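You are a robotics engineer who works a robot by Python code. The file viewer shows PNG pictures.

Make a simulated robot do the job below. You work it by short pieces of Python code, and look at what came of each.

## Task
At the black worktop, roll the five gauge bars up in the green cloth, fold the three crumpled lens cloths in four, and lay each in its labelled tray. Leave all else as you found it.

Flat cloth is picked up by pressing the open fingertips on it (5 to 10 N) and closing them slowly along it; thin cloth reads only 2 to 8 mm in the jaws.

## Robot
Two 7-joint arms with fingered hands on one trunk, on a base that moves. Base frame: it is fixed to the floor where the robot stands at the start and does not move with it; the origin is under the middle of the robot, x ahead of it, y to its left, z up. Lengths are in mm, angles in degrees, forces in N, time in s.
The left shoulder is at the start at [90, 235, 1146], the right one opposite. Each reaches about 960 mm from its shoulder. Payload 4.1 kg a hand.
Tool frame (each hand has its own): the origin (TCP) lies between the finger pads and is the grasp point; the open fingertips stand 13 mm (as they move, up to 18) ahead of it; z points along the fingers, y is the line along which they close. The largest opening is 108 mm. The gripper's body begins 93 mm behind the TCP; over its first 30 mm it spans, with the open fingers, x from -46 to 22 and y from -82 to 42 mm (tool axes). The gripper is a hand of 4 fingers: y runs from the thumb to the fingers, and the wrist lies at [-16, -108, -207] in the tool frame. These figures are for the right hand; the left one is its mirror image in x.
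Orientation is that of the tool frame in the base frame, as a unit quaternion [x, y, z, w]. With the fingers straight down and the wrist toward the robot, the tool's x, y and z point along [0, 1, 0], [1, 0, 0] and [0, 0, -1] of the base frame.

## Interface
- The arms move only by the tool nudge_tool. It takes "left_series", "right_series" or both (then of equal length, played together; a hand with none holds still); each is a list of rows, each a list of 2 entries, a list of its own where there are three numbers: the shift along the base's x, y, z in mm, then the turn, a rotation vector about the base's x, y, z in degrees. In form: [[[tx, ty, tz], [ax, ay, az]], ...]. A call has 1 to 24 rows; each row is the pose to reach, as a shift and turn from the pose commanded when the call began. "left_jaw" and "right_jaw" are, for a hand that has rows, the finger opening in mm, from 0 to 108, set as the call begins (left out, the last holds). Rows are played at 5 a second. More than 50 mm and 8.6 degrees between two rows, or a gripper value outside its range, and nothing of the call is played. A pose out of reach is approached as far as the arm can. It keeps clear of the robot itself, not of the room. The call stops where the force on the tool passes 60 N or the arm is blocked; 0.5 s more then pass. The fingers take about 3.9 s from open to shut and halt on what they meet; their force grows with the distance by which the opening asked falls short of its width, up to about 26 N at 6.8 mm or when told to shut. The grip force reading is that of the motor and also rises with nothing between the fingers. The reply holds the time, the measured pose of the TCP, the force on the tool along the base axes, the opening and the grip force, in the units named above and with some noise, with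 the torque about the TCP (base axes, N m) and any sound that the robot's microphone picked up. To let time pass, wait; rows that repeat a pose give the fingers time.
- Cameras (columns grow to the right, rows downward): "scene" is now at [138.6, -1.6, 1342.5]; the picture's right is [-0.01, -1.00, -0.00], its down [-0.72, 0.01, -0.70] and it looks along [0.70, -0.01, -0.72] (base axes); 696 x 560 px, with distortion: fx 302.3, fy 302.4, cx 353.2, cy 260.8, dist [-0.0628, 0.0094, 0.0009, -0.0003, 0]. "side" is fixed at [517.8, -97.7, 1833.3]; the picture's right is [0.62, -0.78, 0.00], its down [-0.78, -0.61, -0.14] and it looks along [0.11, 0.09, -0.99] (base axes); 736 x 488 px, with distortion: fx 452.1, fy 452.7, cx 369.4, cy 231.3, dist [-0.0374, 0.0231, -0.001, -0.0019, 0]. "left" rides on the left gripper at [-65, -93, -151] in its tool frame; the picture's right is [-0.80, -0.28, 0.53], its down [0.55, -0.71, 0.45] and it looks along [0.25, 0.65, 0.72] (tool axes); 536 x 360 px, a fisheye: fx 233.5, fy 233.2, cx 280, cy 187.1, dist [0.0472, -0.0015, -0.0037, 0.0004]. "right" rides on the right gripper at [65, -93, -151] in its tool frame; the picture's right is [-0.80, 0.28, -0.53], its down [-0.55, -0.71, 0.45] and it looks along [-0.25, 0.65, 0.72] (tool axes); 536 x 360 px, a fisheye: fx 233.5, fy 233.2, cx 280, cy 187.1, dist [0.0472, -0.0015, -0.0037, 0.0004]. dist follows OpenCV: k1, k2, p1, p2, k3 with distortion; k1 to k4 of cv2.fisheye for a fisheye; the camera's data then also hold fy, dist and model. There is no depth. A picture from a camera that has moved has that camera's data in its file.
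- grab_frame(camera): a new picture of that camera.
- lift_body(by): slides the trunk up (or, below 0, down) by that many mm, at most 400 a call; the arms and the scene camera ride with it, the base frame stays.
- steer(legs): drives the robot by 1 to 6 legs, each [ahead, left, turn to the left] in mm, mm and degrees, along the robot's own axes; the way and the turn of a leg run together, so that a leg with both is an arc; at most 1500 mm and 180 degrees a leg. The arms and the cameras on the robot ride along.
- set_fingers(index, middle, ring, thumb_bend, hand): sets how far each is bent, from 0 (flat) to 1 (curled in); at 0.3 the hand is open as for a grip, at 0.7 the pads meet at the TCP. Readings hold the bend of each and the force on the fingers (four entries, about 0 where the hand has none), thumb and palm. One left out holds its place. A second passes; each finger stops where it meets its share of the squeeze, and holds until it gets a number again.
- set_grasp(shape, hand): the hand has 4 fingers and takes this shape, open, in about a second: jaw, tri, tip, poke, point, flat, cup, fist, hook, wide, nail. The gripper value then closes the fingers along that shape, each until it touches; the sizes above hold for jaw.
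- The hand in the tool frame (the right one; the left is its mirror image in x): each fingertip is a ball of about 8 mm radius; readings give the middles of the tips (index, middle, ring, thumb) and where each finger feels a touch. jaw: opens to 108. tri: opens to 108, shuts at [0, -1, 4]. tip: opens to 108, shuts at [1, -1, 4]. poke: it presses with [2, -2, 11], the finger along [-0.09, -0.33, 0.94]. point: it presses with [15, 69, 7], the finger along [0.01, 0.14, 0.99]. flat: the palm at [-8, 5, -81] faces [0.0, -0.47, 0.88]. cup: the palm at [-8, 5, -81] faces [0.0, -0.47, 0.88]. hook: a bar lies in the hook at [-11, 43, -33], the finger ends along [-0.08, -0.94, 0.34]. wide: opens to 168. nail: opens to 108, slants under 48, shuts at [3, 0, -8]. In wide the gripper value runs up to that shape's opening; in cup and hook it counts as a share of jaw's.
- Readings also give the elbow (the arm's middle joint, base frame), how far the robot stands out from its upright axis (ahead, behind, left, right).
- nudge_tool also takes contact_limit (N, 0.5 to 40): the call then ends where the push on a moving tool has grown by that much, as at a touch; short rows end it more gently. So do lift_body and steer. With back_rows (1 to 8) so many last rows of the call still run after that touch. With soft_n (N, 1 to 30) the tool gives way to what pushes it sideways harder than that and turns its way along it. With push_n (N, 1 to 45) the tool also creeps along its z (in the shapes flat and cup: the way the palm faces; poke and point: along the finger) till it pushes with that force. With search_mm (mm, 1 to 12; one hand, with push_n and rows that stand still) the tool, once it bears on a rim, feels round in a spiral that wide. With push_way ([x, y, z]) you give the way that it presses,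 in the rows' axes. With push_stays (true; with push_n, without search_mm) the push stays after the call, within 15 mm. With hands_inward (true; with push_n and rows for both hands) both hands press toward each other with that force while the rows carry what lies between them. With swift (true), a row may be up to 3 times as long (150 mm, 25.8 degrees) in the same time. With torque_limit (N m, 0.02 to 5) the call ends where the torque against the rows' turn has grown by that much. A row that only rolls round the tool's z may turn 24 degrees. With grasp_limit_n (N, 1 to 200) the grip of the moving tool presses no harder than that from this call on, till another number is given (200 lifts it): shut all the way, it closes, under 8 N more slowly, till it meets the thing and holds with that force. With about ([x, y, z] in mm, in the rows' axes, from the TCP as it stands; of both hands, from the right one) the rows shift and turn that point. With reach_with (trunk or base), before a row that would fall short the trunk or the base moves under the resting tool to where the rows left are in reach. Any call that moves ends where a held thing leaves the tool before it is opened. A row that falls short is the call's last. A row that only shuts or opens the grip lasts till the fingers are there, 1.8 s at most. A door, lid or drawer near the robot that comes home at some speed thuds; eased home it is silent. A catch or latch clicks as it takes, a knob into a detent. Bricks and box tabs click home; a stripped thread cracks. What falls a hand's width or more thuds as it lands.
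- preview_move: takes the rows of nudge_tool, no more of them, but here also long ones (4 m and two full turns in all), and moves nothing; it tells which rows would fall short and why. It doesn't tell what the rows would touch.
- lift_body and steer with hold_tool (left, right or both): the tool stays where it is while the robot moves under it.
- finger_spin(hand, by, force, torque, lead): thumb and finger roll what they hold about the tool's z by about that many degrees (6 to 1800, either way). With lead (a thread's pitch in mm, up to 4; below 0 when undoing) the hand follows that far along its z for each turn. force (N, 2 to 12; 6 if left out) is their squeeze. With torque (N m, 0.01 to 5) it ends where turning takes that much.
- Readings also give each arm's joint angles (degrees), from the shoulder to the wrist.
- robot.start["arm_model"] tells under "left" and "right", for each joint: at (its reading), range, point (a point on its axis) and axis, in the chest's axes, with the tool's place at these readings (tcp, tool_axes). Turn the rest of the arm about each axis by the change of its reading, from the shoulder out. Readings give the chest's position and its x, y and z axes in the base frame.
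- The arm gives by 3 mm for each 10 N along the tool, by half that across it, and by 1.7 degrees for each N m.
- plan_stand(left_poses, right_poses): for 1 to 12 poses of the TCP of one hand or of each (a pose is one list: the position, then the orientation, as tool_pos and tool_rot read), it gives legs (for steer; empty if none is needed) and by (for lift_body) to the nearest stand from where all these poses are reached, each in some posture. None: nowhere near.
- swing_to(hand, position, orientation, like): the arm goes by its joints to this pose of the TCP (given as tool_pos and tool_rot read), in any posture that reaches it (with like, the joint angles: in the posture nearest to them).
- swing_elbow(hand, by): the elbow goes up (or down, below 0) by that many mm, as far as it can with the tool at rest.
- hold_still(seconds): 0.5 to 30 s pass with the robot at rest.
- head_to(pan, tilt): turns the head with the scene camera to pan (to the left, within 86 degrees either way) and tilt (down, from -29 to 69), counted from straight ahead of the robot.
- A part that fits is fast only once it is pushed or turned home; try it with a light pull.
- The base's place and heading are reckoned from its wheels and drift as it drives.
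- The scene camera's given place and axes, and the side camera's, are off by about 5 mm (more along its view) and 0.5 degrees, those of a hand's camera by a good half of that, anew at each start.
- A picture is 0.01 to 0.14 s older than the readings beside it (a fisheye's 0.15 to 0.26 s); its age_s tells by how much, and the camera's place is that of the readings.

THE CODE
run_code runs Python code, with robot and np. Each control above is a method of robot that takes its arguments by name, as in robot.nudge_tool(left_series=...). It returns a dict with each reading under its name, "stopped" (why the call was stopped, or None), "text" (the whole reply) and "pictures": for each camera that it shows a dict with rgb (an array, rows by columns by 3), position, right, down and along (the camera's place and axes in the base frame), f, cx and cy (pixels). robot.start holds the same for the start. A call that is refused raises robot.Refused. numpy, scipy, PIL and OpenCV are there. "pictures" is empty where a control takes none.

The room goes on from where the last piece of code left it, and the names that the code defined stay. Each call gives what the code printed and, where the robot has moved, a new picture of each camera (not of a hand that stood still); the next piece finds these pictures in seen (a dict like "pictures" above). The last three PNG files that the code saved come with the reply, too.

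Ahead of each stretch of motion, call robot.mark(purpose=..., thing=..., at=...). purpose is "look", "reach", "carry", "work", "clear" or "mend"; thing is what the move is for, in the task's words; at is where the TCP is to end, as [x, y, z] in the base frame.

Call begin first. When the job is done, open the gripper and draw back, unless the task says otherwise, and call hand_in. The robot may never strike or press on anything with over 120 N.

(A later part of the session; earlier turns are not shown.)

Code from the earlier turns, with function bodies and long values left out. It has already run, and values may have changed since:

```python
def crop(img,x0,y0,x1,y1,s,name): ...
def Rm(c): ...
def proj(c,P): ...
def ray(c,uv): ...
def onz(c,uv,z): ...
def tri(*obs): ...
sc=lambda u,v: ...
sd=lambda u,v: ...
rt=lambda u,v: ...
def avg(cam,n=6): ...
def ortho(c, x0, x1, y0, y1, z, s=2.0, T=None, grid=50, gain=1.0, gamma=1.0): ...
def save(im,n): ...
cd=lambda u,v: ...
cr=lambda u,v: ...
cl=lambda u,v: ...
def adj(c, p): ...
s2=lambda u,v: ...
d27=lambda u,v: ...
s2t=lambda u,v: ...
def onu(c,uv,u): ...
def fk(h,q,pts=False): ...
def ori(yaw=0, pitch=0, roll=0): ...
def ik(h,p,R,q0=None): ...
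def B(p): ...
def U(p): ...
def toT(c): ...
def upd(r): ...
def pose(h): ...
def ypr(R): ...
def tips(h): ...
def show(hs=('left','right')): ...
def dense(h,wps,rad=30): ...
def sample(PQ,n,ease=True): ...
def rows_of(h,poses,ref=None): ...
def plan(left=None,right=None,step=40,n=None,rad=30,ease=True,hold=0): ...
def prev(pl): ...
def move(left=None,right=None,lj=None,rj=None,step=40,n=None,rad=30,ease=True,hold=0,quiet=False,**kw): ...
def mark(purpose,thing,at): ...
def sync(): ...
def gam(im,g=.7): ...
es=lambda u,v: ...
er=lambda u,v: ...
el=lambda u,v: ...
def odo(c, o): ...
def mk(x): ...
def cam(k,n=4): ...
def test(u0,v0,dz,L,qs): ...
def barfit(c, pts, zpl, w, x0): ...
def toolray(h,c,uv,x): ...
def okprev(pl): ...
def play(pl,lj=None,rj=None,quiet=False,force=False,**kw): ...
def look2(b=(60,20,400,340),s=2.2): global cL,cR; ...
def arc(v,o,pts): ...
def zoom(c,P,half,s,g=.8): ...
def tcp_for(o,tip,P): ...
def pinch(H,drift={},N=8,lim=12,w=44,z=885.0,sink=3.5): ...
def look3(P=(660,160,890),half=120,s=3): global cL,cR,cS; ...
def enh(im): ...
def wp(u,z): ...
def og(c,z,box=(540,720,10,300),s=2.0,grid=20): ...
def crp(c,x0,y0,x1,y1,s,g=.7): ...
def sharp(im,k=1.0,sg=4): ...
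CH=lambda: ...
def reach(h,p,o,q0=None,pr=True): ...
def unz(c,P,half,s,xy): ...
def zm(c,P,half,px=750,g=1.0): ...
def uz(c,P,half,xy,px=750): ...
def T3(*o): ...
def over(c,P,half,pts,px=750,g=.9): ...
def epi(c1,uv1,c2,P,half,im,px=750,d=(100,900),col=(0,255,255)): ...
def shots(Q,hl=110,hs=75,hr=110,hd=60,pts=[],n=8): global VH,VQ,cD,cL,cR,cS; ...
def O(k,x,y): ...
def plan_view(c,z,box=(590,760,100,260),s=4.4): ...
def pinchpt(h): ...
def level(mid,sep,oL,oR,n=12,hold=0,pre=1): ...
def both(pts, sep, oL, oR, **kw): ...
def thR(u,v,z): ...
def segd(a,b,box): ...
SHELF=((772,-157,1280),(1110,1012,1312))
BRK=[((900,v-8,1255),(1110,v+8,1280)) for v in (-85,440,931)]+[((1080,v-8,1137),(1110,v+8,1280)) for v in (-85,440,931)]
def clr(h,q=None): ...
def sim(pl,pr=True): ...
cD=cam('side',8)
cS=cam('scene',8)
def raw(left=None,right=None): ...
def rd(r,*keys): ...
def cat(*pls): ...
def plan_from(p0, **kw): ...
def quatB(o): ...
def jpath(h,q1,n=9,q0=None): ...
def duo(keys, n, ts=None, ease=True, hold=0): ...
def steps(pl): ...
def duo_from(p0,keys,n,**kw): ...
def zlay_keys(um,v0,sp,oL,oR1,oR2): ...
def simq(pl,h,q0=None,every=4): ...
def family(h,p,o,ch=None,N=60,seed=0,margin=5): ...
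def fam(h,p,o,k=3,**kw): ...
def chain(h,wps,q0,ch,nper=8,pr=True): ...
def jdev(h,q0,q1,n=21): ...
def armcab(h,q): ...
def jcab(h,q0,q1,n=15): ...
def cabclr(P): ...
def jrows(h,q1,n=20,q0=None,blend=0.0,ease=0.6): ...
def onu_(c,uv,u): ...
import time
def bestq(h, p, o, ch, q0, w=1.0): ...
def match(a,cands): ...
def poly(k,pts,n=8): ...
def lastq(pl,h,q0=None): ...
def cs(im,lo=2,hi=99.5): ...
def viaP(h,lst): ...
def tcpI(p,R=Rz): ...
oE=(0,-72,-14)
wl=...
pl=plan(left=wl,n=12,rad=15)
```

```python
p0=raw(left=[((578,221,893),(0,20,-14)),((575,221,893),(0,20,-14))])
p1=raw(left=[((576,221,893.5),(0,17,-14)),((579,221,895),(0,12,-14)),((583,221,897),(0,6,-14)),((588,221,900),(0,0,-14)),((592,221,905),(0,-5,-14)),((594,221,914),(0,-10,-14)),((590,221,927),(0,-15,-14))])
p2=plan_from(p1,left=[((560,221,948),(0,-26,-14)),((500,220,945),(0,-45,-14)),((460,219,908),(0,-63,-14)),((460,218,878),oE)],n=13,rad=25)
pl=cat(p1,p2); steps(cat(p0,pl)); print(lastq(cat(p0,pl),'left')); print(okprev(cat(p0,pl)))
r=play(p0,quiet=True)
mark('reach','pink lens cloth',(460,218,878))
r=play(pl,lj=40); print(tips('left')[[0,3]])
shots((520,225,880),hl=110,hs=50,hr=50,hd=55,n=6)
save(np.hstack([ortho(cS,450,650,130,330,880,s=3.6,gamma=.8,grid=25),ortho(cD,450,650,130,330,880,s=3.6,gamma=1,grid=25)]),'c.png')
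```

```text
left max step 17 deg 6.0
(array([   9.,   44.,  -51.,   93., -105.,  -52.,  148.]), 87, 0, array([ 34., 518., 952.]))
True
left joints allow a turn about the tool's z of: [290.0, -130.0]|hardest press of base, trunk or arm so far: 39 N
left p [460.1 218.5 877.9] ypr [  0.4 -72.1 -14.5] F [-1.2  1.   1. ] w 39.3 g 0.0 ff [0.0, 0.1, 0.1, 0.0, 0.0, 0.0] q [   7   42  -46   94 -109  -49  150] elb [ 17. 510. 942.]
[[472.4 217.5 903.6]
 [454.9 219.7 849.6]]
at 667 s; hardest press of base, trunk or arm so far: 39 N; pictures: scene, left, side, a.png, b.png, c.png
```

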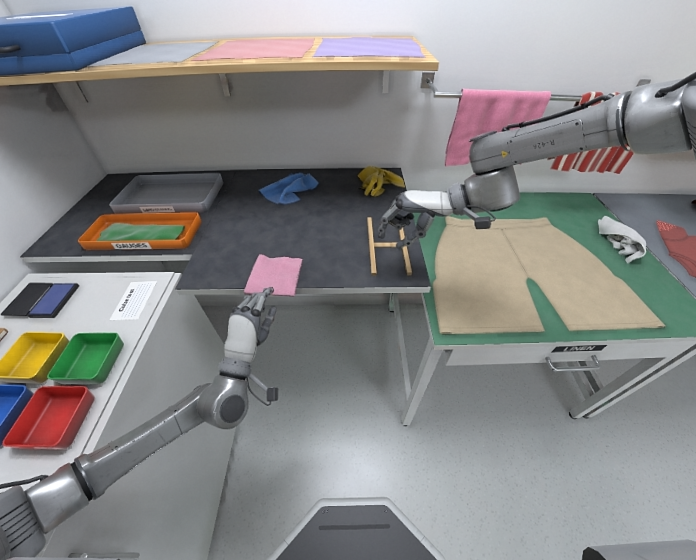

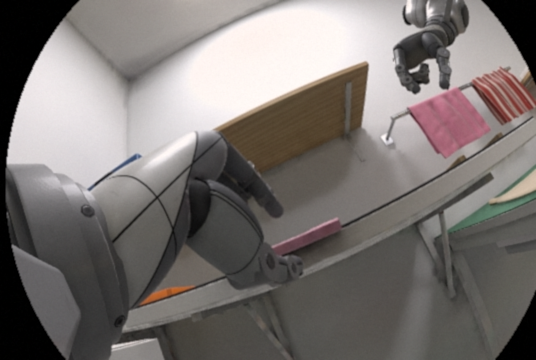

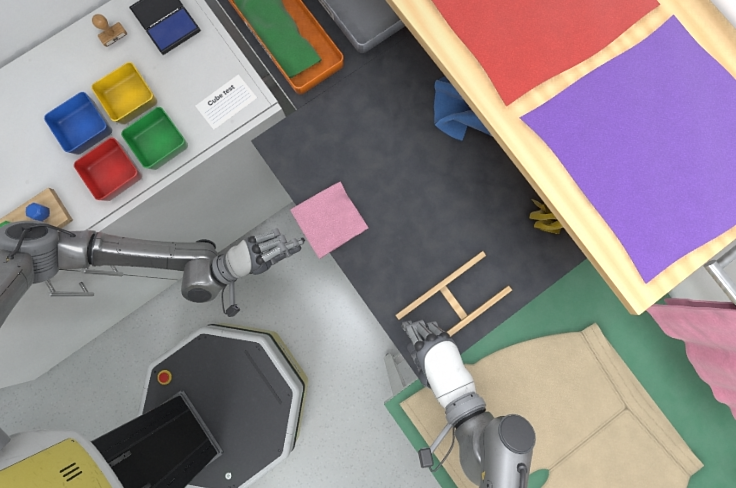

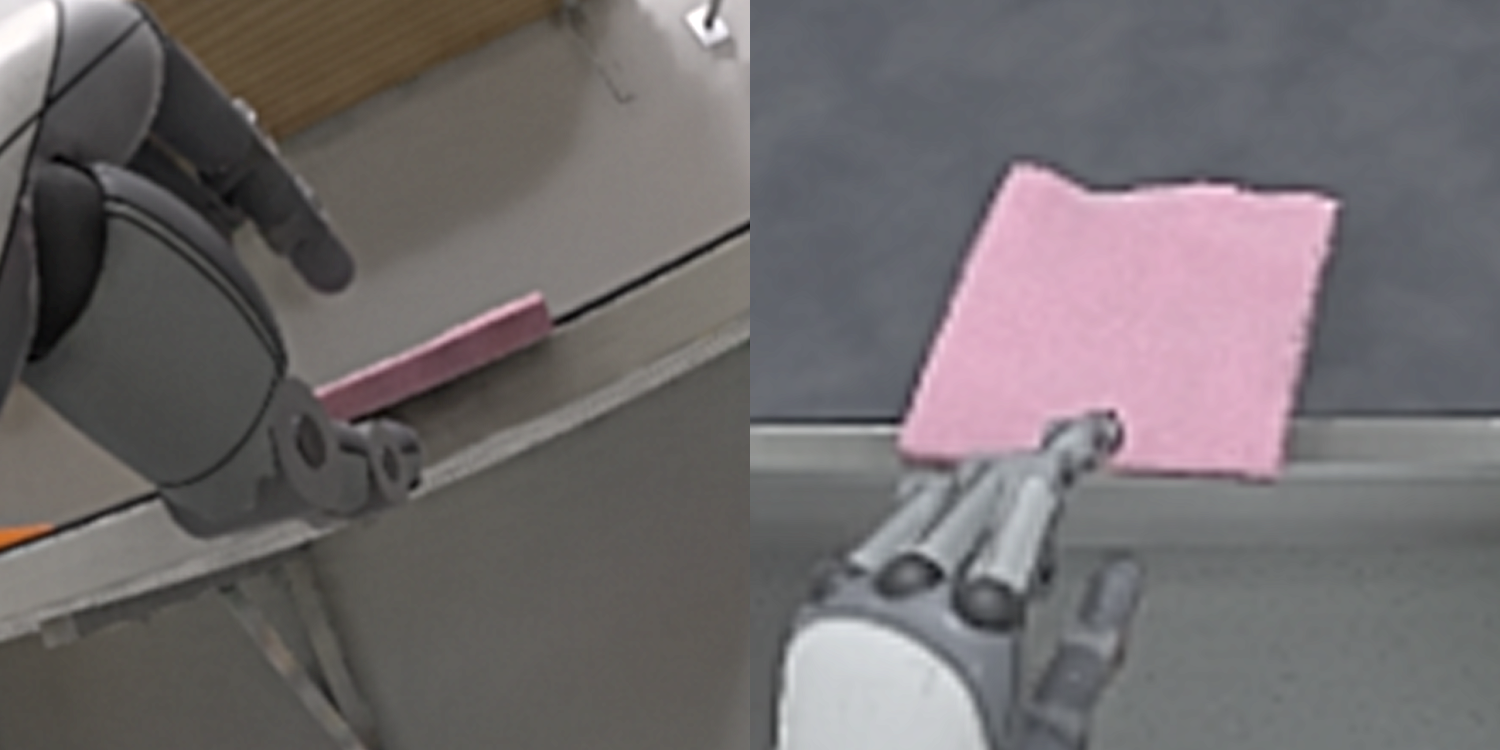

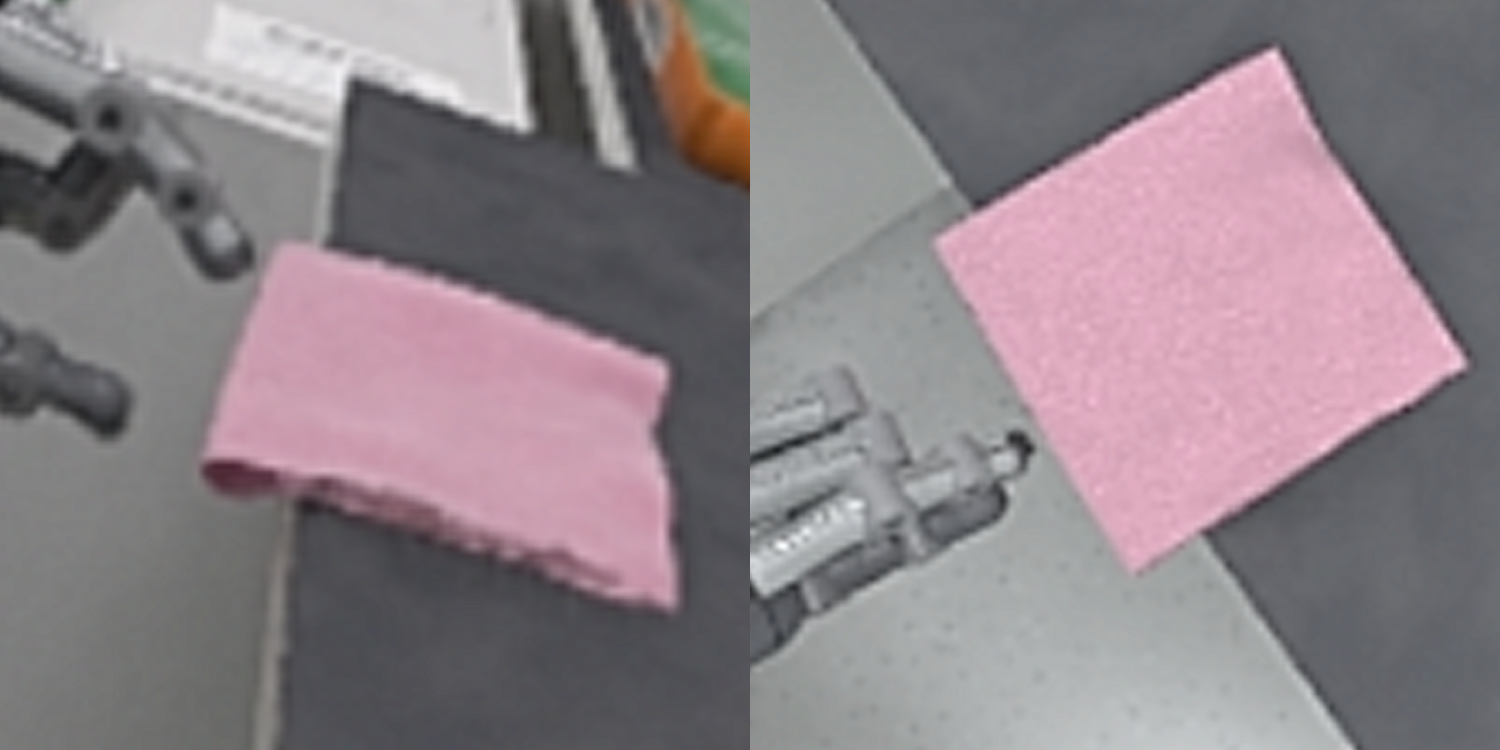

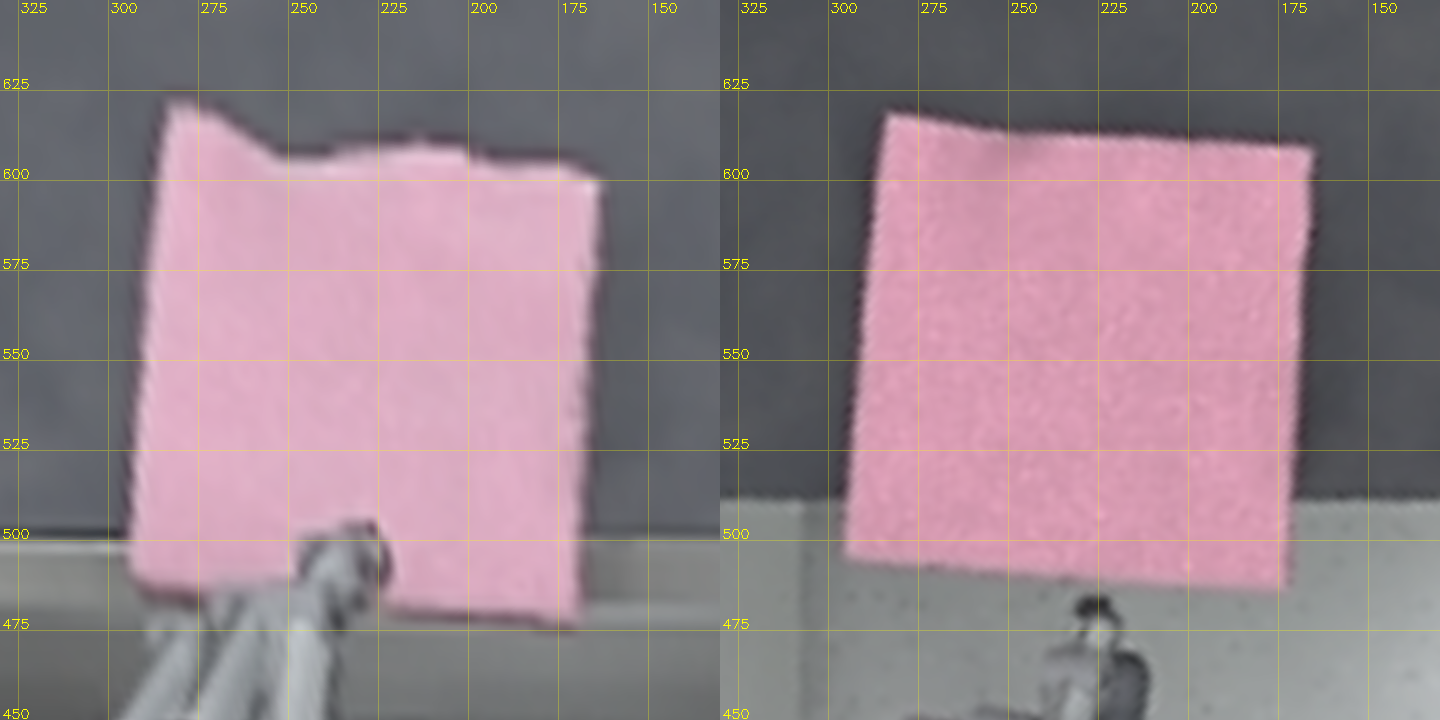

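```python
mark('reach','pink lens cloth',(502,218,894))
r=move(left=[((499,218,878),oE)],n=4,quiet=True)
rows=[((498,218,880),oE),((497,218,883),oE),((497,218,887),oE),((497,218,890),oE),((499,218,892),oE),((501,218,893),oE),((502,218,894),oE),((502,218,894),oE),((502,218,894),oE),((502,218,894),oE)]
r=play(raw(left=rows),lj=0,grasp_limit_n=12); print(tips('left')[[0,3]])
shots((520,225,885),hl=110,hs=50,hr=50,hd=55,n=5)
```

```text
left joints allow a turn about the tool's z of: [300.0, -120.0]|hardest press of base, trunk or arm so far: 39 N
left p [502.7 218.2 893.5] ypr [  0.4 -72.  -14.5] F [-1.8  1.1  1.4] w 0.0 g 11.7 ff [0.0, 0.0, 0.0, 0.0, 0.0, 0.0] q [  12   41  -45   91 -106  -46  150] elb [ 47. 504. 945.]
[[507.9 214.2 896.5]
 [503.3 216.8 881.8]]
at 670 s; hardest press of base, trunk or arm so far: 39 N; pictures: scene, left, side, a.png, b.png
```

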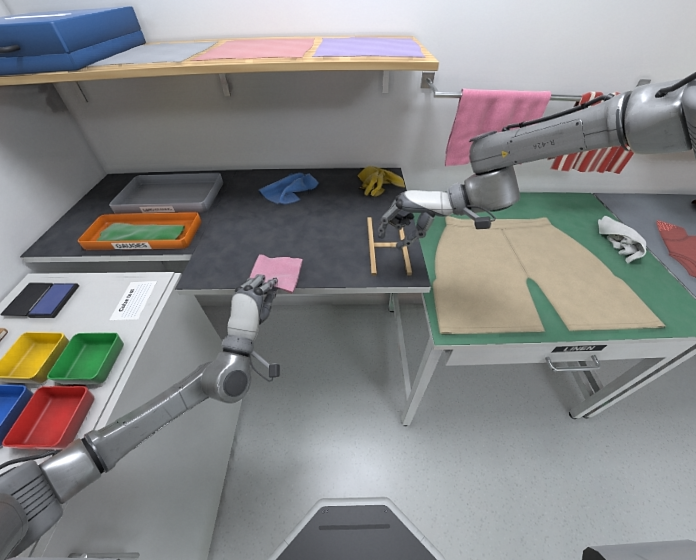

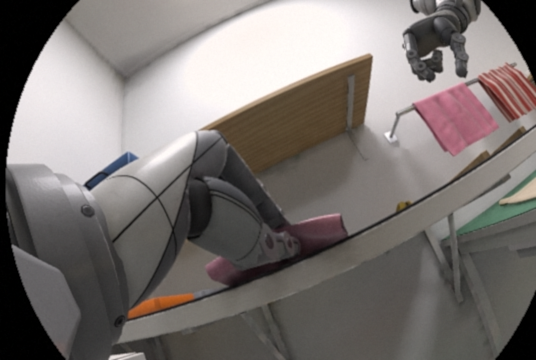

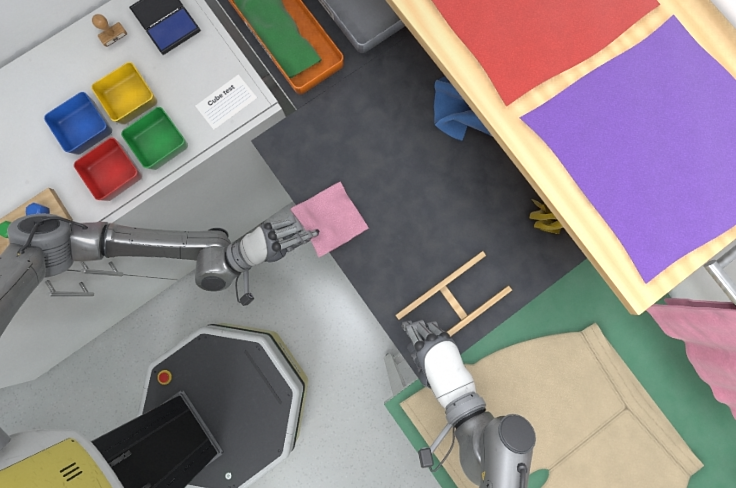

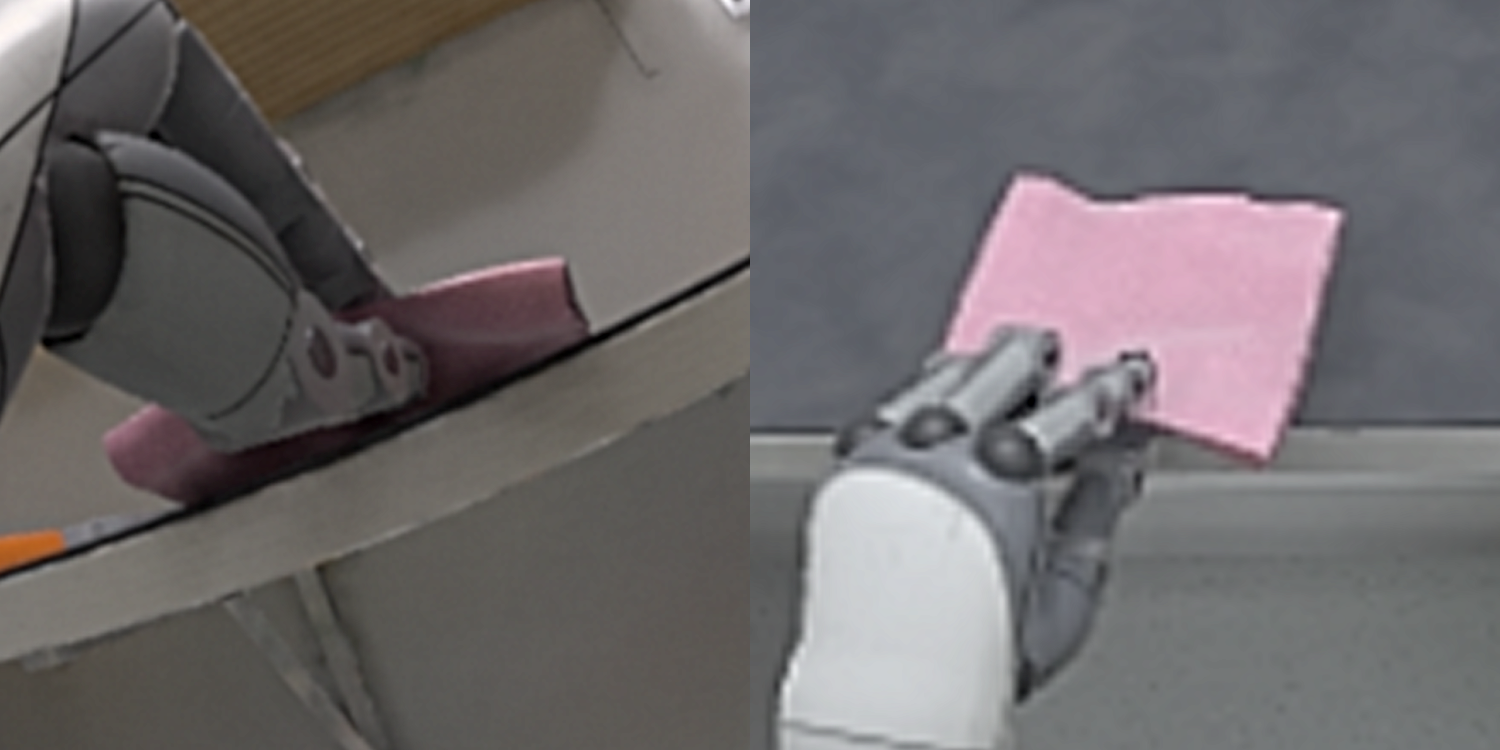

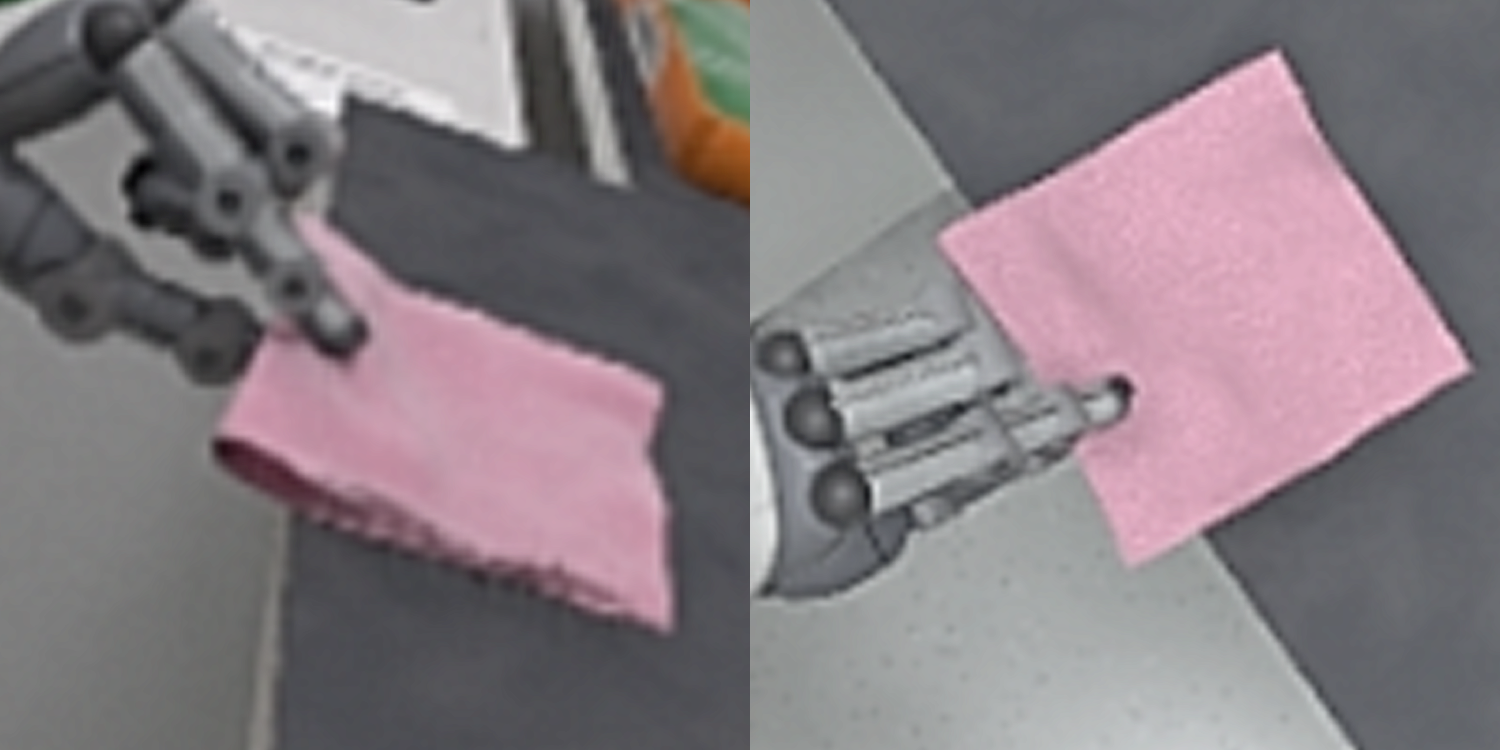

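```python
print(SHELF,BRK)
pl=plan(left=[((512,225,930),(0,-62,-14)),((535,270,1035),(0,-47,-10))],right=[((480,-30,1010),(25,-25,20))],n=10)
sim(pl); steps(pl); qL=lastq(pl,'left'); qR=lastq(pl,'right'); print(qL,qR)
def clr_at(h,q,ch):
    T,R,P,A=fk(h,q,True); P=P+np.array(ch); T=T+np.array(ch)
    segs=[(P[2],P[3]),(P[3],P[4]),(P[4],P[5]),(P[5],P[6]),(P[6],T)]
    return round(min(segd(a,b,bx) for a,b in segs for bx in [SHELF]+BRK))
def chain2(h,wps,q0,ch):
    q=np.array(q0,float)
    for w in wps:
        q=chain(h,[w],q,ch); print('        shelf',clr_at(h,q,ch))
    return q
ch=(170,168,1236)
print('after drive',clr_at('left',qL[0],ch),clr_at('right',qR[0],ch))
chain2('left',[((900,600,1035),(0,-47,-5)),((960,730,1030),(0,-47,0)),((958,730,975),(0,-42,0)),((912,730,935),(0,-28,0)),((888,730,890),(0,-14,0))],qL[0],ch)
chain2('right',[((860,200,960),(10,-15,12)),((885,230,885),(10,-5,12))],qR[0],ch);
```

```text
((772, -157, 1280), (1110, 1012, 1312)) [((900, -93, 1255), (1110, -77, 1280)), ((900, 432, 1255), (1110, 448, 1280)), ((900, 923, 1255), (1110, 939, 1280)), ((1080, -93, 1137), (1110, -77, 1280)), ((1080, 432, 1137), (1110, 448, 1280)), ((1080, 923, 1137), (1110, 939, 1280))]
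left min shelf clearance of arm axis 341 ik err 0 end q [ 25  61 -48 121 -28 -49  97] elbow [ 106.  583. 1069.] lowest elbow 946
right min shelf clearance of arm axis 296 ik err 0 end q [  69   64  -74  117 -147   29 -100] elbow [ 241. -480. 1239.] lowest elbow 1239
left max step 22 deg 3.6
right max step 8 deg 5.3
(array([ 25.,  61., -48., 121., -28., -49.,  97.]), 90, 0, array([ 106.,  583., 1069.])) (array([  69.,   64.,  -74.,  117., -147.,   29., -100.]), 1000000000, 0, array([ 241., -480., 1239.]))
after drive 219 188
    (900, 600, 1035) (0, -47, -5) err 0 [ 21.  67. -33.  94. -31. -19. 105.] elb [ 360.  745. 1097.] wr [ 676.  634. 1096.]
        shelf 194
    (960, 730, 1030) (0, -47, 0) err 0 [ 26.  59. -23.  67. -33.   2.  98.] elb [ 402.  717. 1075.] wr [ 735.  746. 1092.]
        shelf 191
    (958, 730, 975) (0, -42, 0) err 0 [ 27.  58. -28.  63. -33.   3.  98.] elb [ 406.  710. 1067.] wr [ 739.  746. 1056.]
        shelf 226
    (912, 730, 935) (0, -28, 0) err 0 [ 35.  74. -58.  71. -24.  -2. 112.] elb [ 396.  751. 1157.] wr [ 719.  746. 1067.]
        shelf 219
    (888, 730, 890) (0, -14, 0) err 0 [ 56.  77. -93.  69. -15.   1. 121.] elb [ 434.  743. 1219.] wr [ 733.  746. 1065.]
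        shelf 212
    (860, 200, 960) (10, -15, 12) err 0 [  77.   38.  -76.   93. -144.   53.  -98.] elb [ 617. -192. 1212.] wr [ 716.  115. 1124.]
        shelf 122
    (885, 230, 885) (10, -5, 12) err 0 [  75.   28.  -79.   72. -131.   46. -111.] elb [ 628. -132. 1178.] wr [ 772.  150. 1074.]
        shelf 142
at 670 s; hardest press of base, trunk or arm so far: 39 N; pictures: none, as the robot has not moved
```

```python
mark('carry','pink lens cloth',(535,270,1035))
r=play(pl,rj=50)
time.sleep(1)
shots((560,280,990),hl=120,hs=60,hr=90,hd=65,n=4)
```

```text
left joints allow a turn about the tool's z of: [320.0, -120.0]|right joints allow a turn about the tool's z of: [360.0, -130.0]|hardest press of base, trunk or arm so far: 39 N
left p [ 535.2  271.2 1034.9] ypr [  0.  -47.2  -9.9] F [-0.  -0.3  1.6] w 0.0 g 12.1 ff [0.0, 0.0, 0.0, 0.1, 0.0, 0.0] q [ 22  58 -43 122 -27 -48  92] elb [  93.  573. 1045.]
right p [ 480.9  -28.2 1009.8] ypr [ 24.7 -24.8  20.2] F [ 0.5  1.3 -0.8] w 45.6 g 0.1 ff [0.1, 0.1, 0.0, 0.0, 0.1, 0.0] q [  64   64  -67  118 -143   31 -108] elb [ 235. -485. 1216.]
at 674 s; hardest press of base, trunk or arm so far: 39 N; pictures: scene, right, left, side, a.png, b.png
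```

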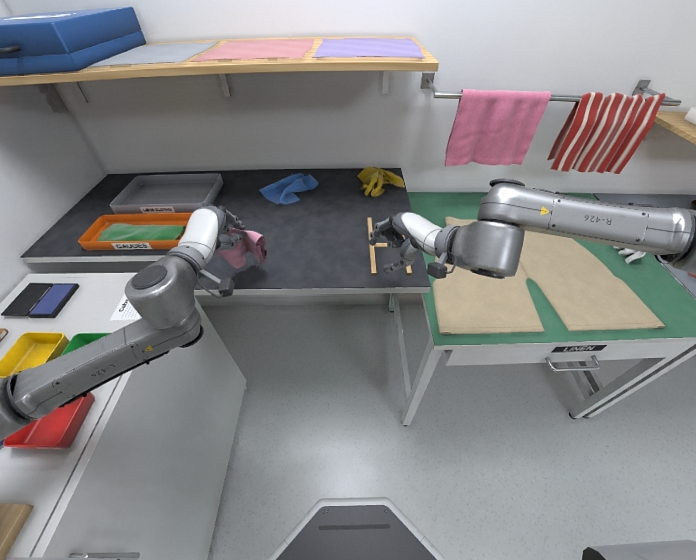

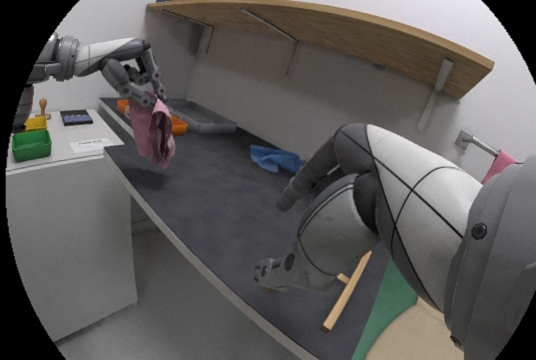

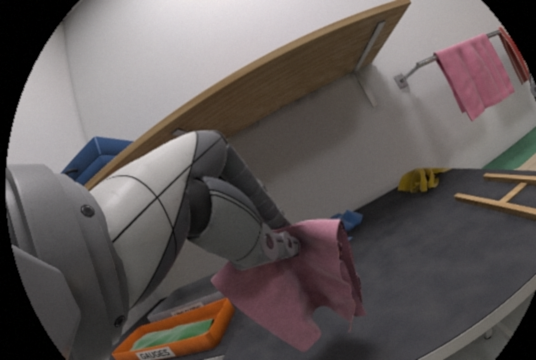

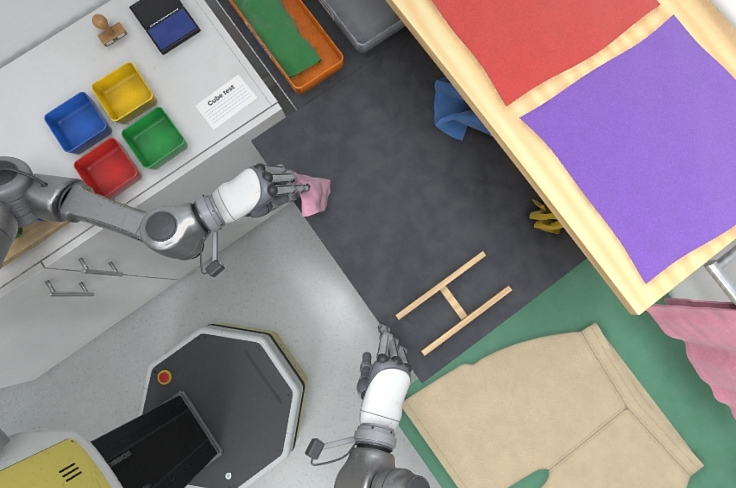

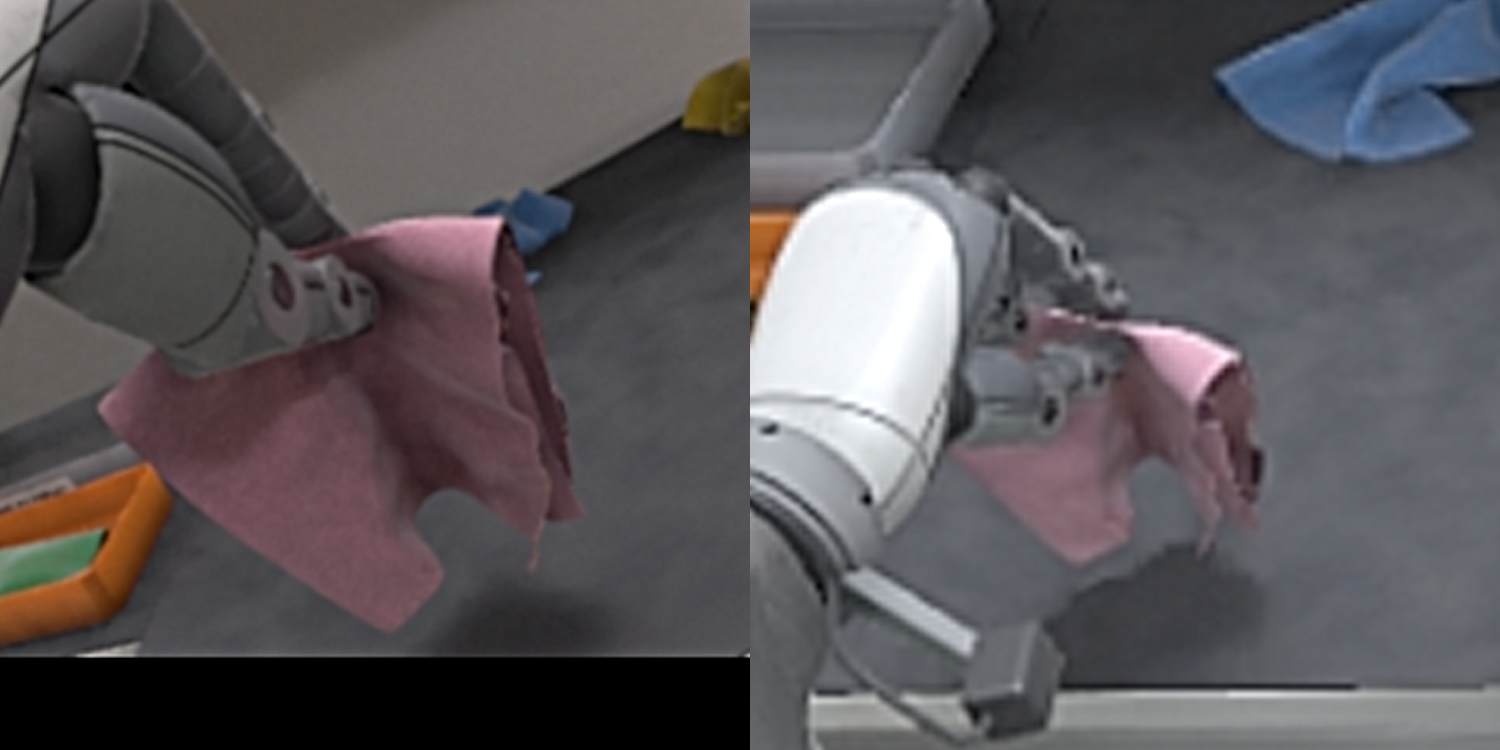

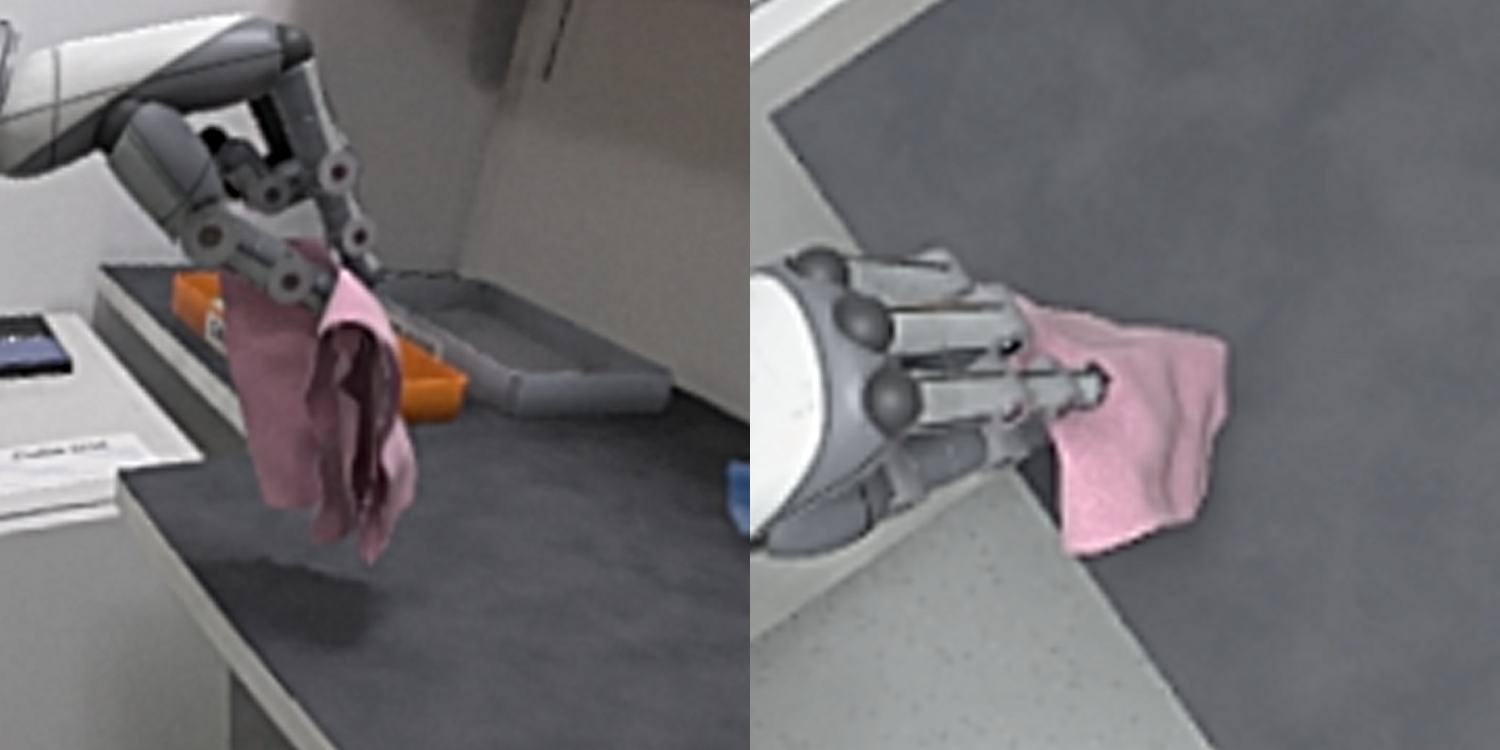

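```python
mark('carry','pink lens cloth',(807,411,1035))
r=robot.steer(legs=[[272,140,0]]); upd(r); sync(); print(r['stopped'],CH()); show(['left','right'])
pl=plan(left=[((845,540,1035),(0,-28,-6)),((905,690,1030),(0,-22,-4)),((935,728,1020),(0,-22,-4))],n=12)
sim(pl); steps(pl); simq(pl,'left',every=2); print(lastq(pl,'left')); print(okprev(pl))
cS=cam('scene',4); cL=cam('left',4); cR=cam('right',4)
save(np.hstack([ortho(cS,620,1080,450,880,912,s=1.7,gamma=.7,grid=50),ortho(cS,620,1080,450,880,876,s=1.7,gamma=.7,grid=50)]),'c.png')
```

```text
None [ 161.1  172.7 1236. ]
left p [ 809.3  413.8 1034.7] ypr [  0.1 -47.1 -10. ] F [ 0.8  2.9 -0.5] w 0.0 g 12.0 ff [0.1, 0.1, 0.0, 0.1, 0.1, 0.0] q [ 22  58 -44 122 -27 -48  92] elb [ 368.  716. 1045.]
right p [ 754.7  115.1 1010.3] ypr [ 24.9 -24.8  20.2] F [-1.7  1.1 -0.9] w 45.6 g 0.0 ff [0.0, 0.0, 0.0, 0.0, 0.0, 0.1] q [  64   64  -67  118 -143   31 -108] elb [ 510. -342. 1216.]
left min shelf clearance of arm axis 109 ik err 0 end q [ 59  80 -77  81  58 -12  47] elbow [ 424.  749. 1249.] lowest elbow 1054
left max step 34 deg 5.1
0 [ 812.  422. 1035.] [ 22.  59. -43. 121. -24. -47.  92.] err 0 clr 220
2 [ 828.  480. 1035.] [ 27.  69. -45. 120.  -8. -44.  89.] err 0 clr 191
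4 [ 848.  545. 1035.] [ 34.  78. -49. 114.  11. -38.  83.] err 0 clr 155
6 [ 873.  609. 1033.] [ 39.  81. -54. 105.  22. -29.  76.] err 0 clr 135
8 [ 898.  672. 1030.] [ 47.  83. -63.  95.  37. -21.  64.] err 0 clr 115
10 [ 930.  721. 1022.] [ 57.  80. -75.  83.  54. -14.  49.] err 0 clr 110
11 [ 935.  728. 1020.] [ 59.  80. -77.  81.  58. -12.  47.] err 0 clr 111
(array([ 59.,  80., -77.,  81.,  58., -12.,  47.]), 144, 0, array([ 424.,  749., 1249.]))
True
at 678 s; hardest press of base, trunk or arm so far: 39 N; pictures: scene, right, left, side, c.png
```

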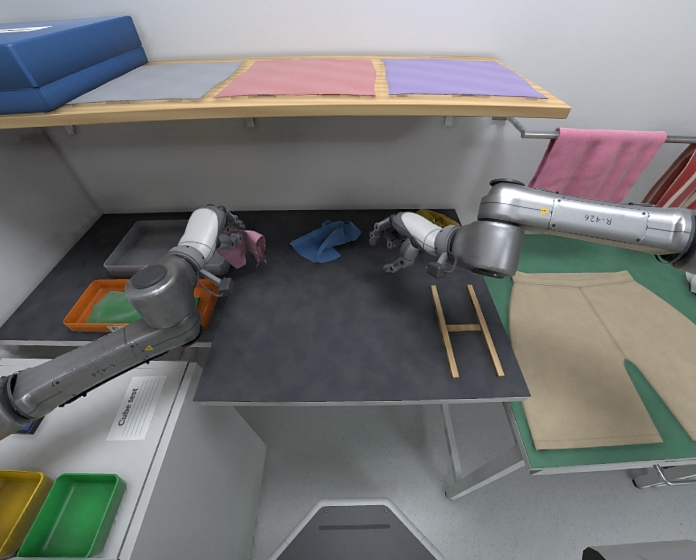

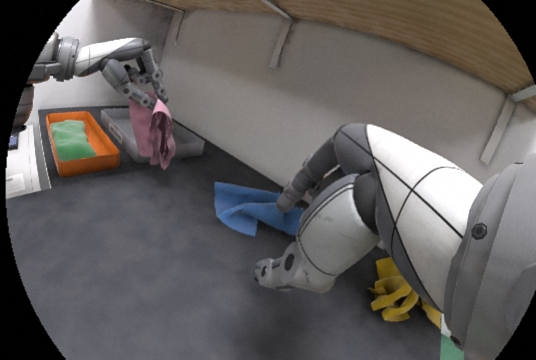

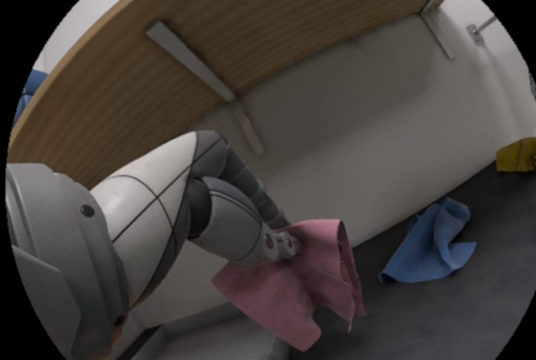

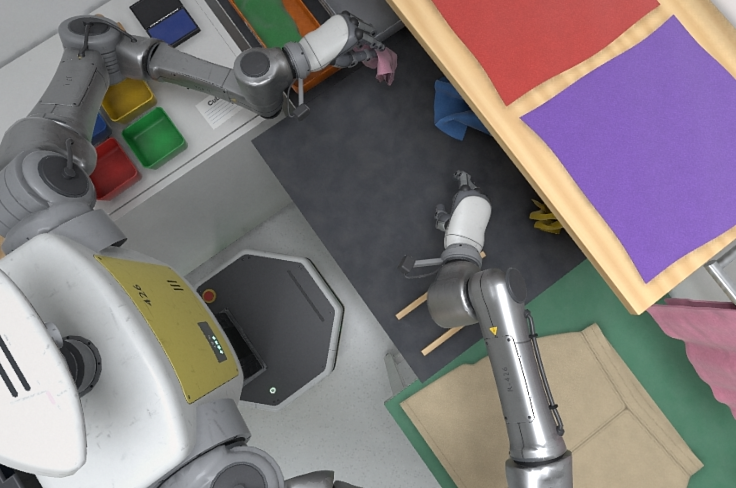

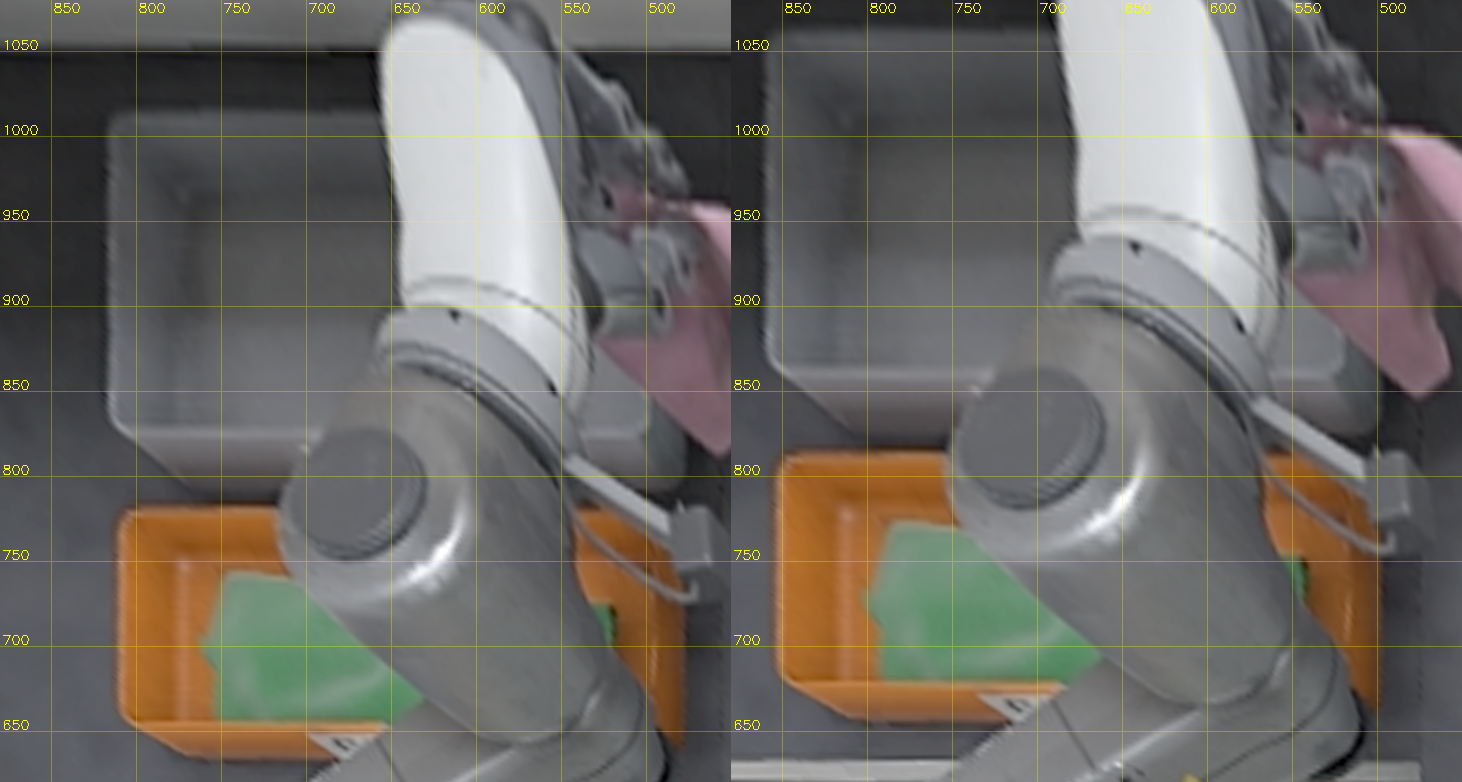

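```python
pl=plan(left=[((845,540,1035),(0,-28,-6)),((905,690,1030),(0,-22,-4)),((945,724,1012),(0,-20,-4))],n=12); sim(pl)
mark('carry','pink lens cloth',(945,724,1012))
r=play(pl)
time.sleep(1.5)
shots((945,735,950),hl=120,hs=50,hr=40,hd=65,n=5)
```

```text
left min shelf clearance of arm axis 108 ik err 0 end q [ 62  78 -79  78  65 -15  40] elbow [ 440.  741. 1250.] lowest elbow 1054
left joints allow a turn about the tool's z of: [0.0, -130.0]|hardest press of base, trunk or arm so far: 39 N
left p [ 945.3  724.7 1011.7] ypr [ -0.1 -20.   -3.8] F [-0.6  0.3  0.6] w 0.0 g 11.6 ff [0.1, 0.1, 0.1, 0.0, 0.0, 0.0] q [ 62  78 -79  79  64 -15  41] elb [ 435.  742. 1252.]
at 681 s; hardest press of base, trunk or arm so far: 39 N; pictures: scene, left, side, a.png, b.png
```

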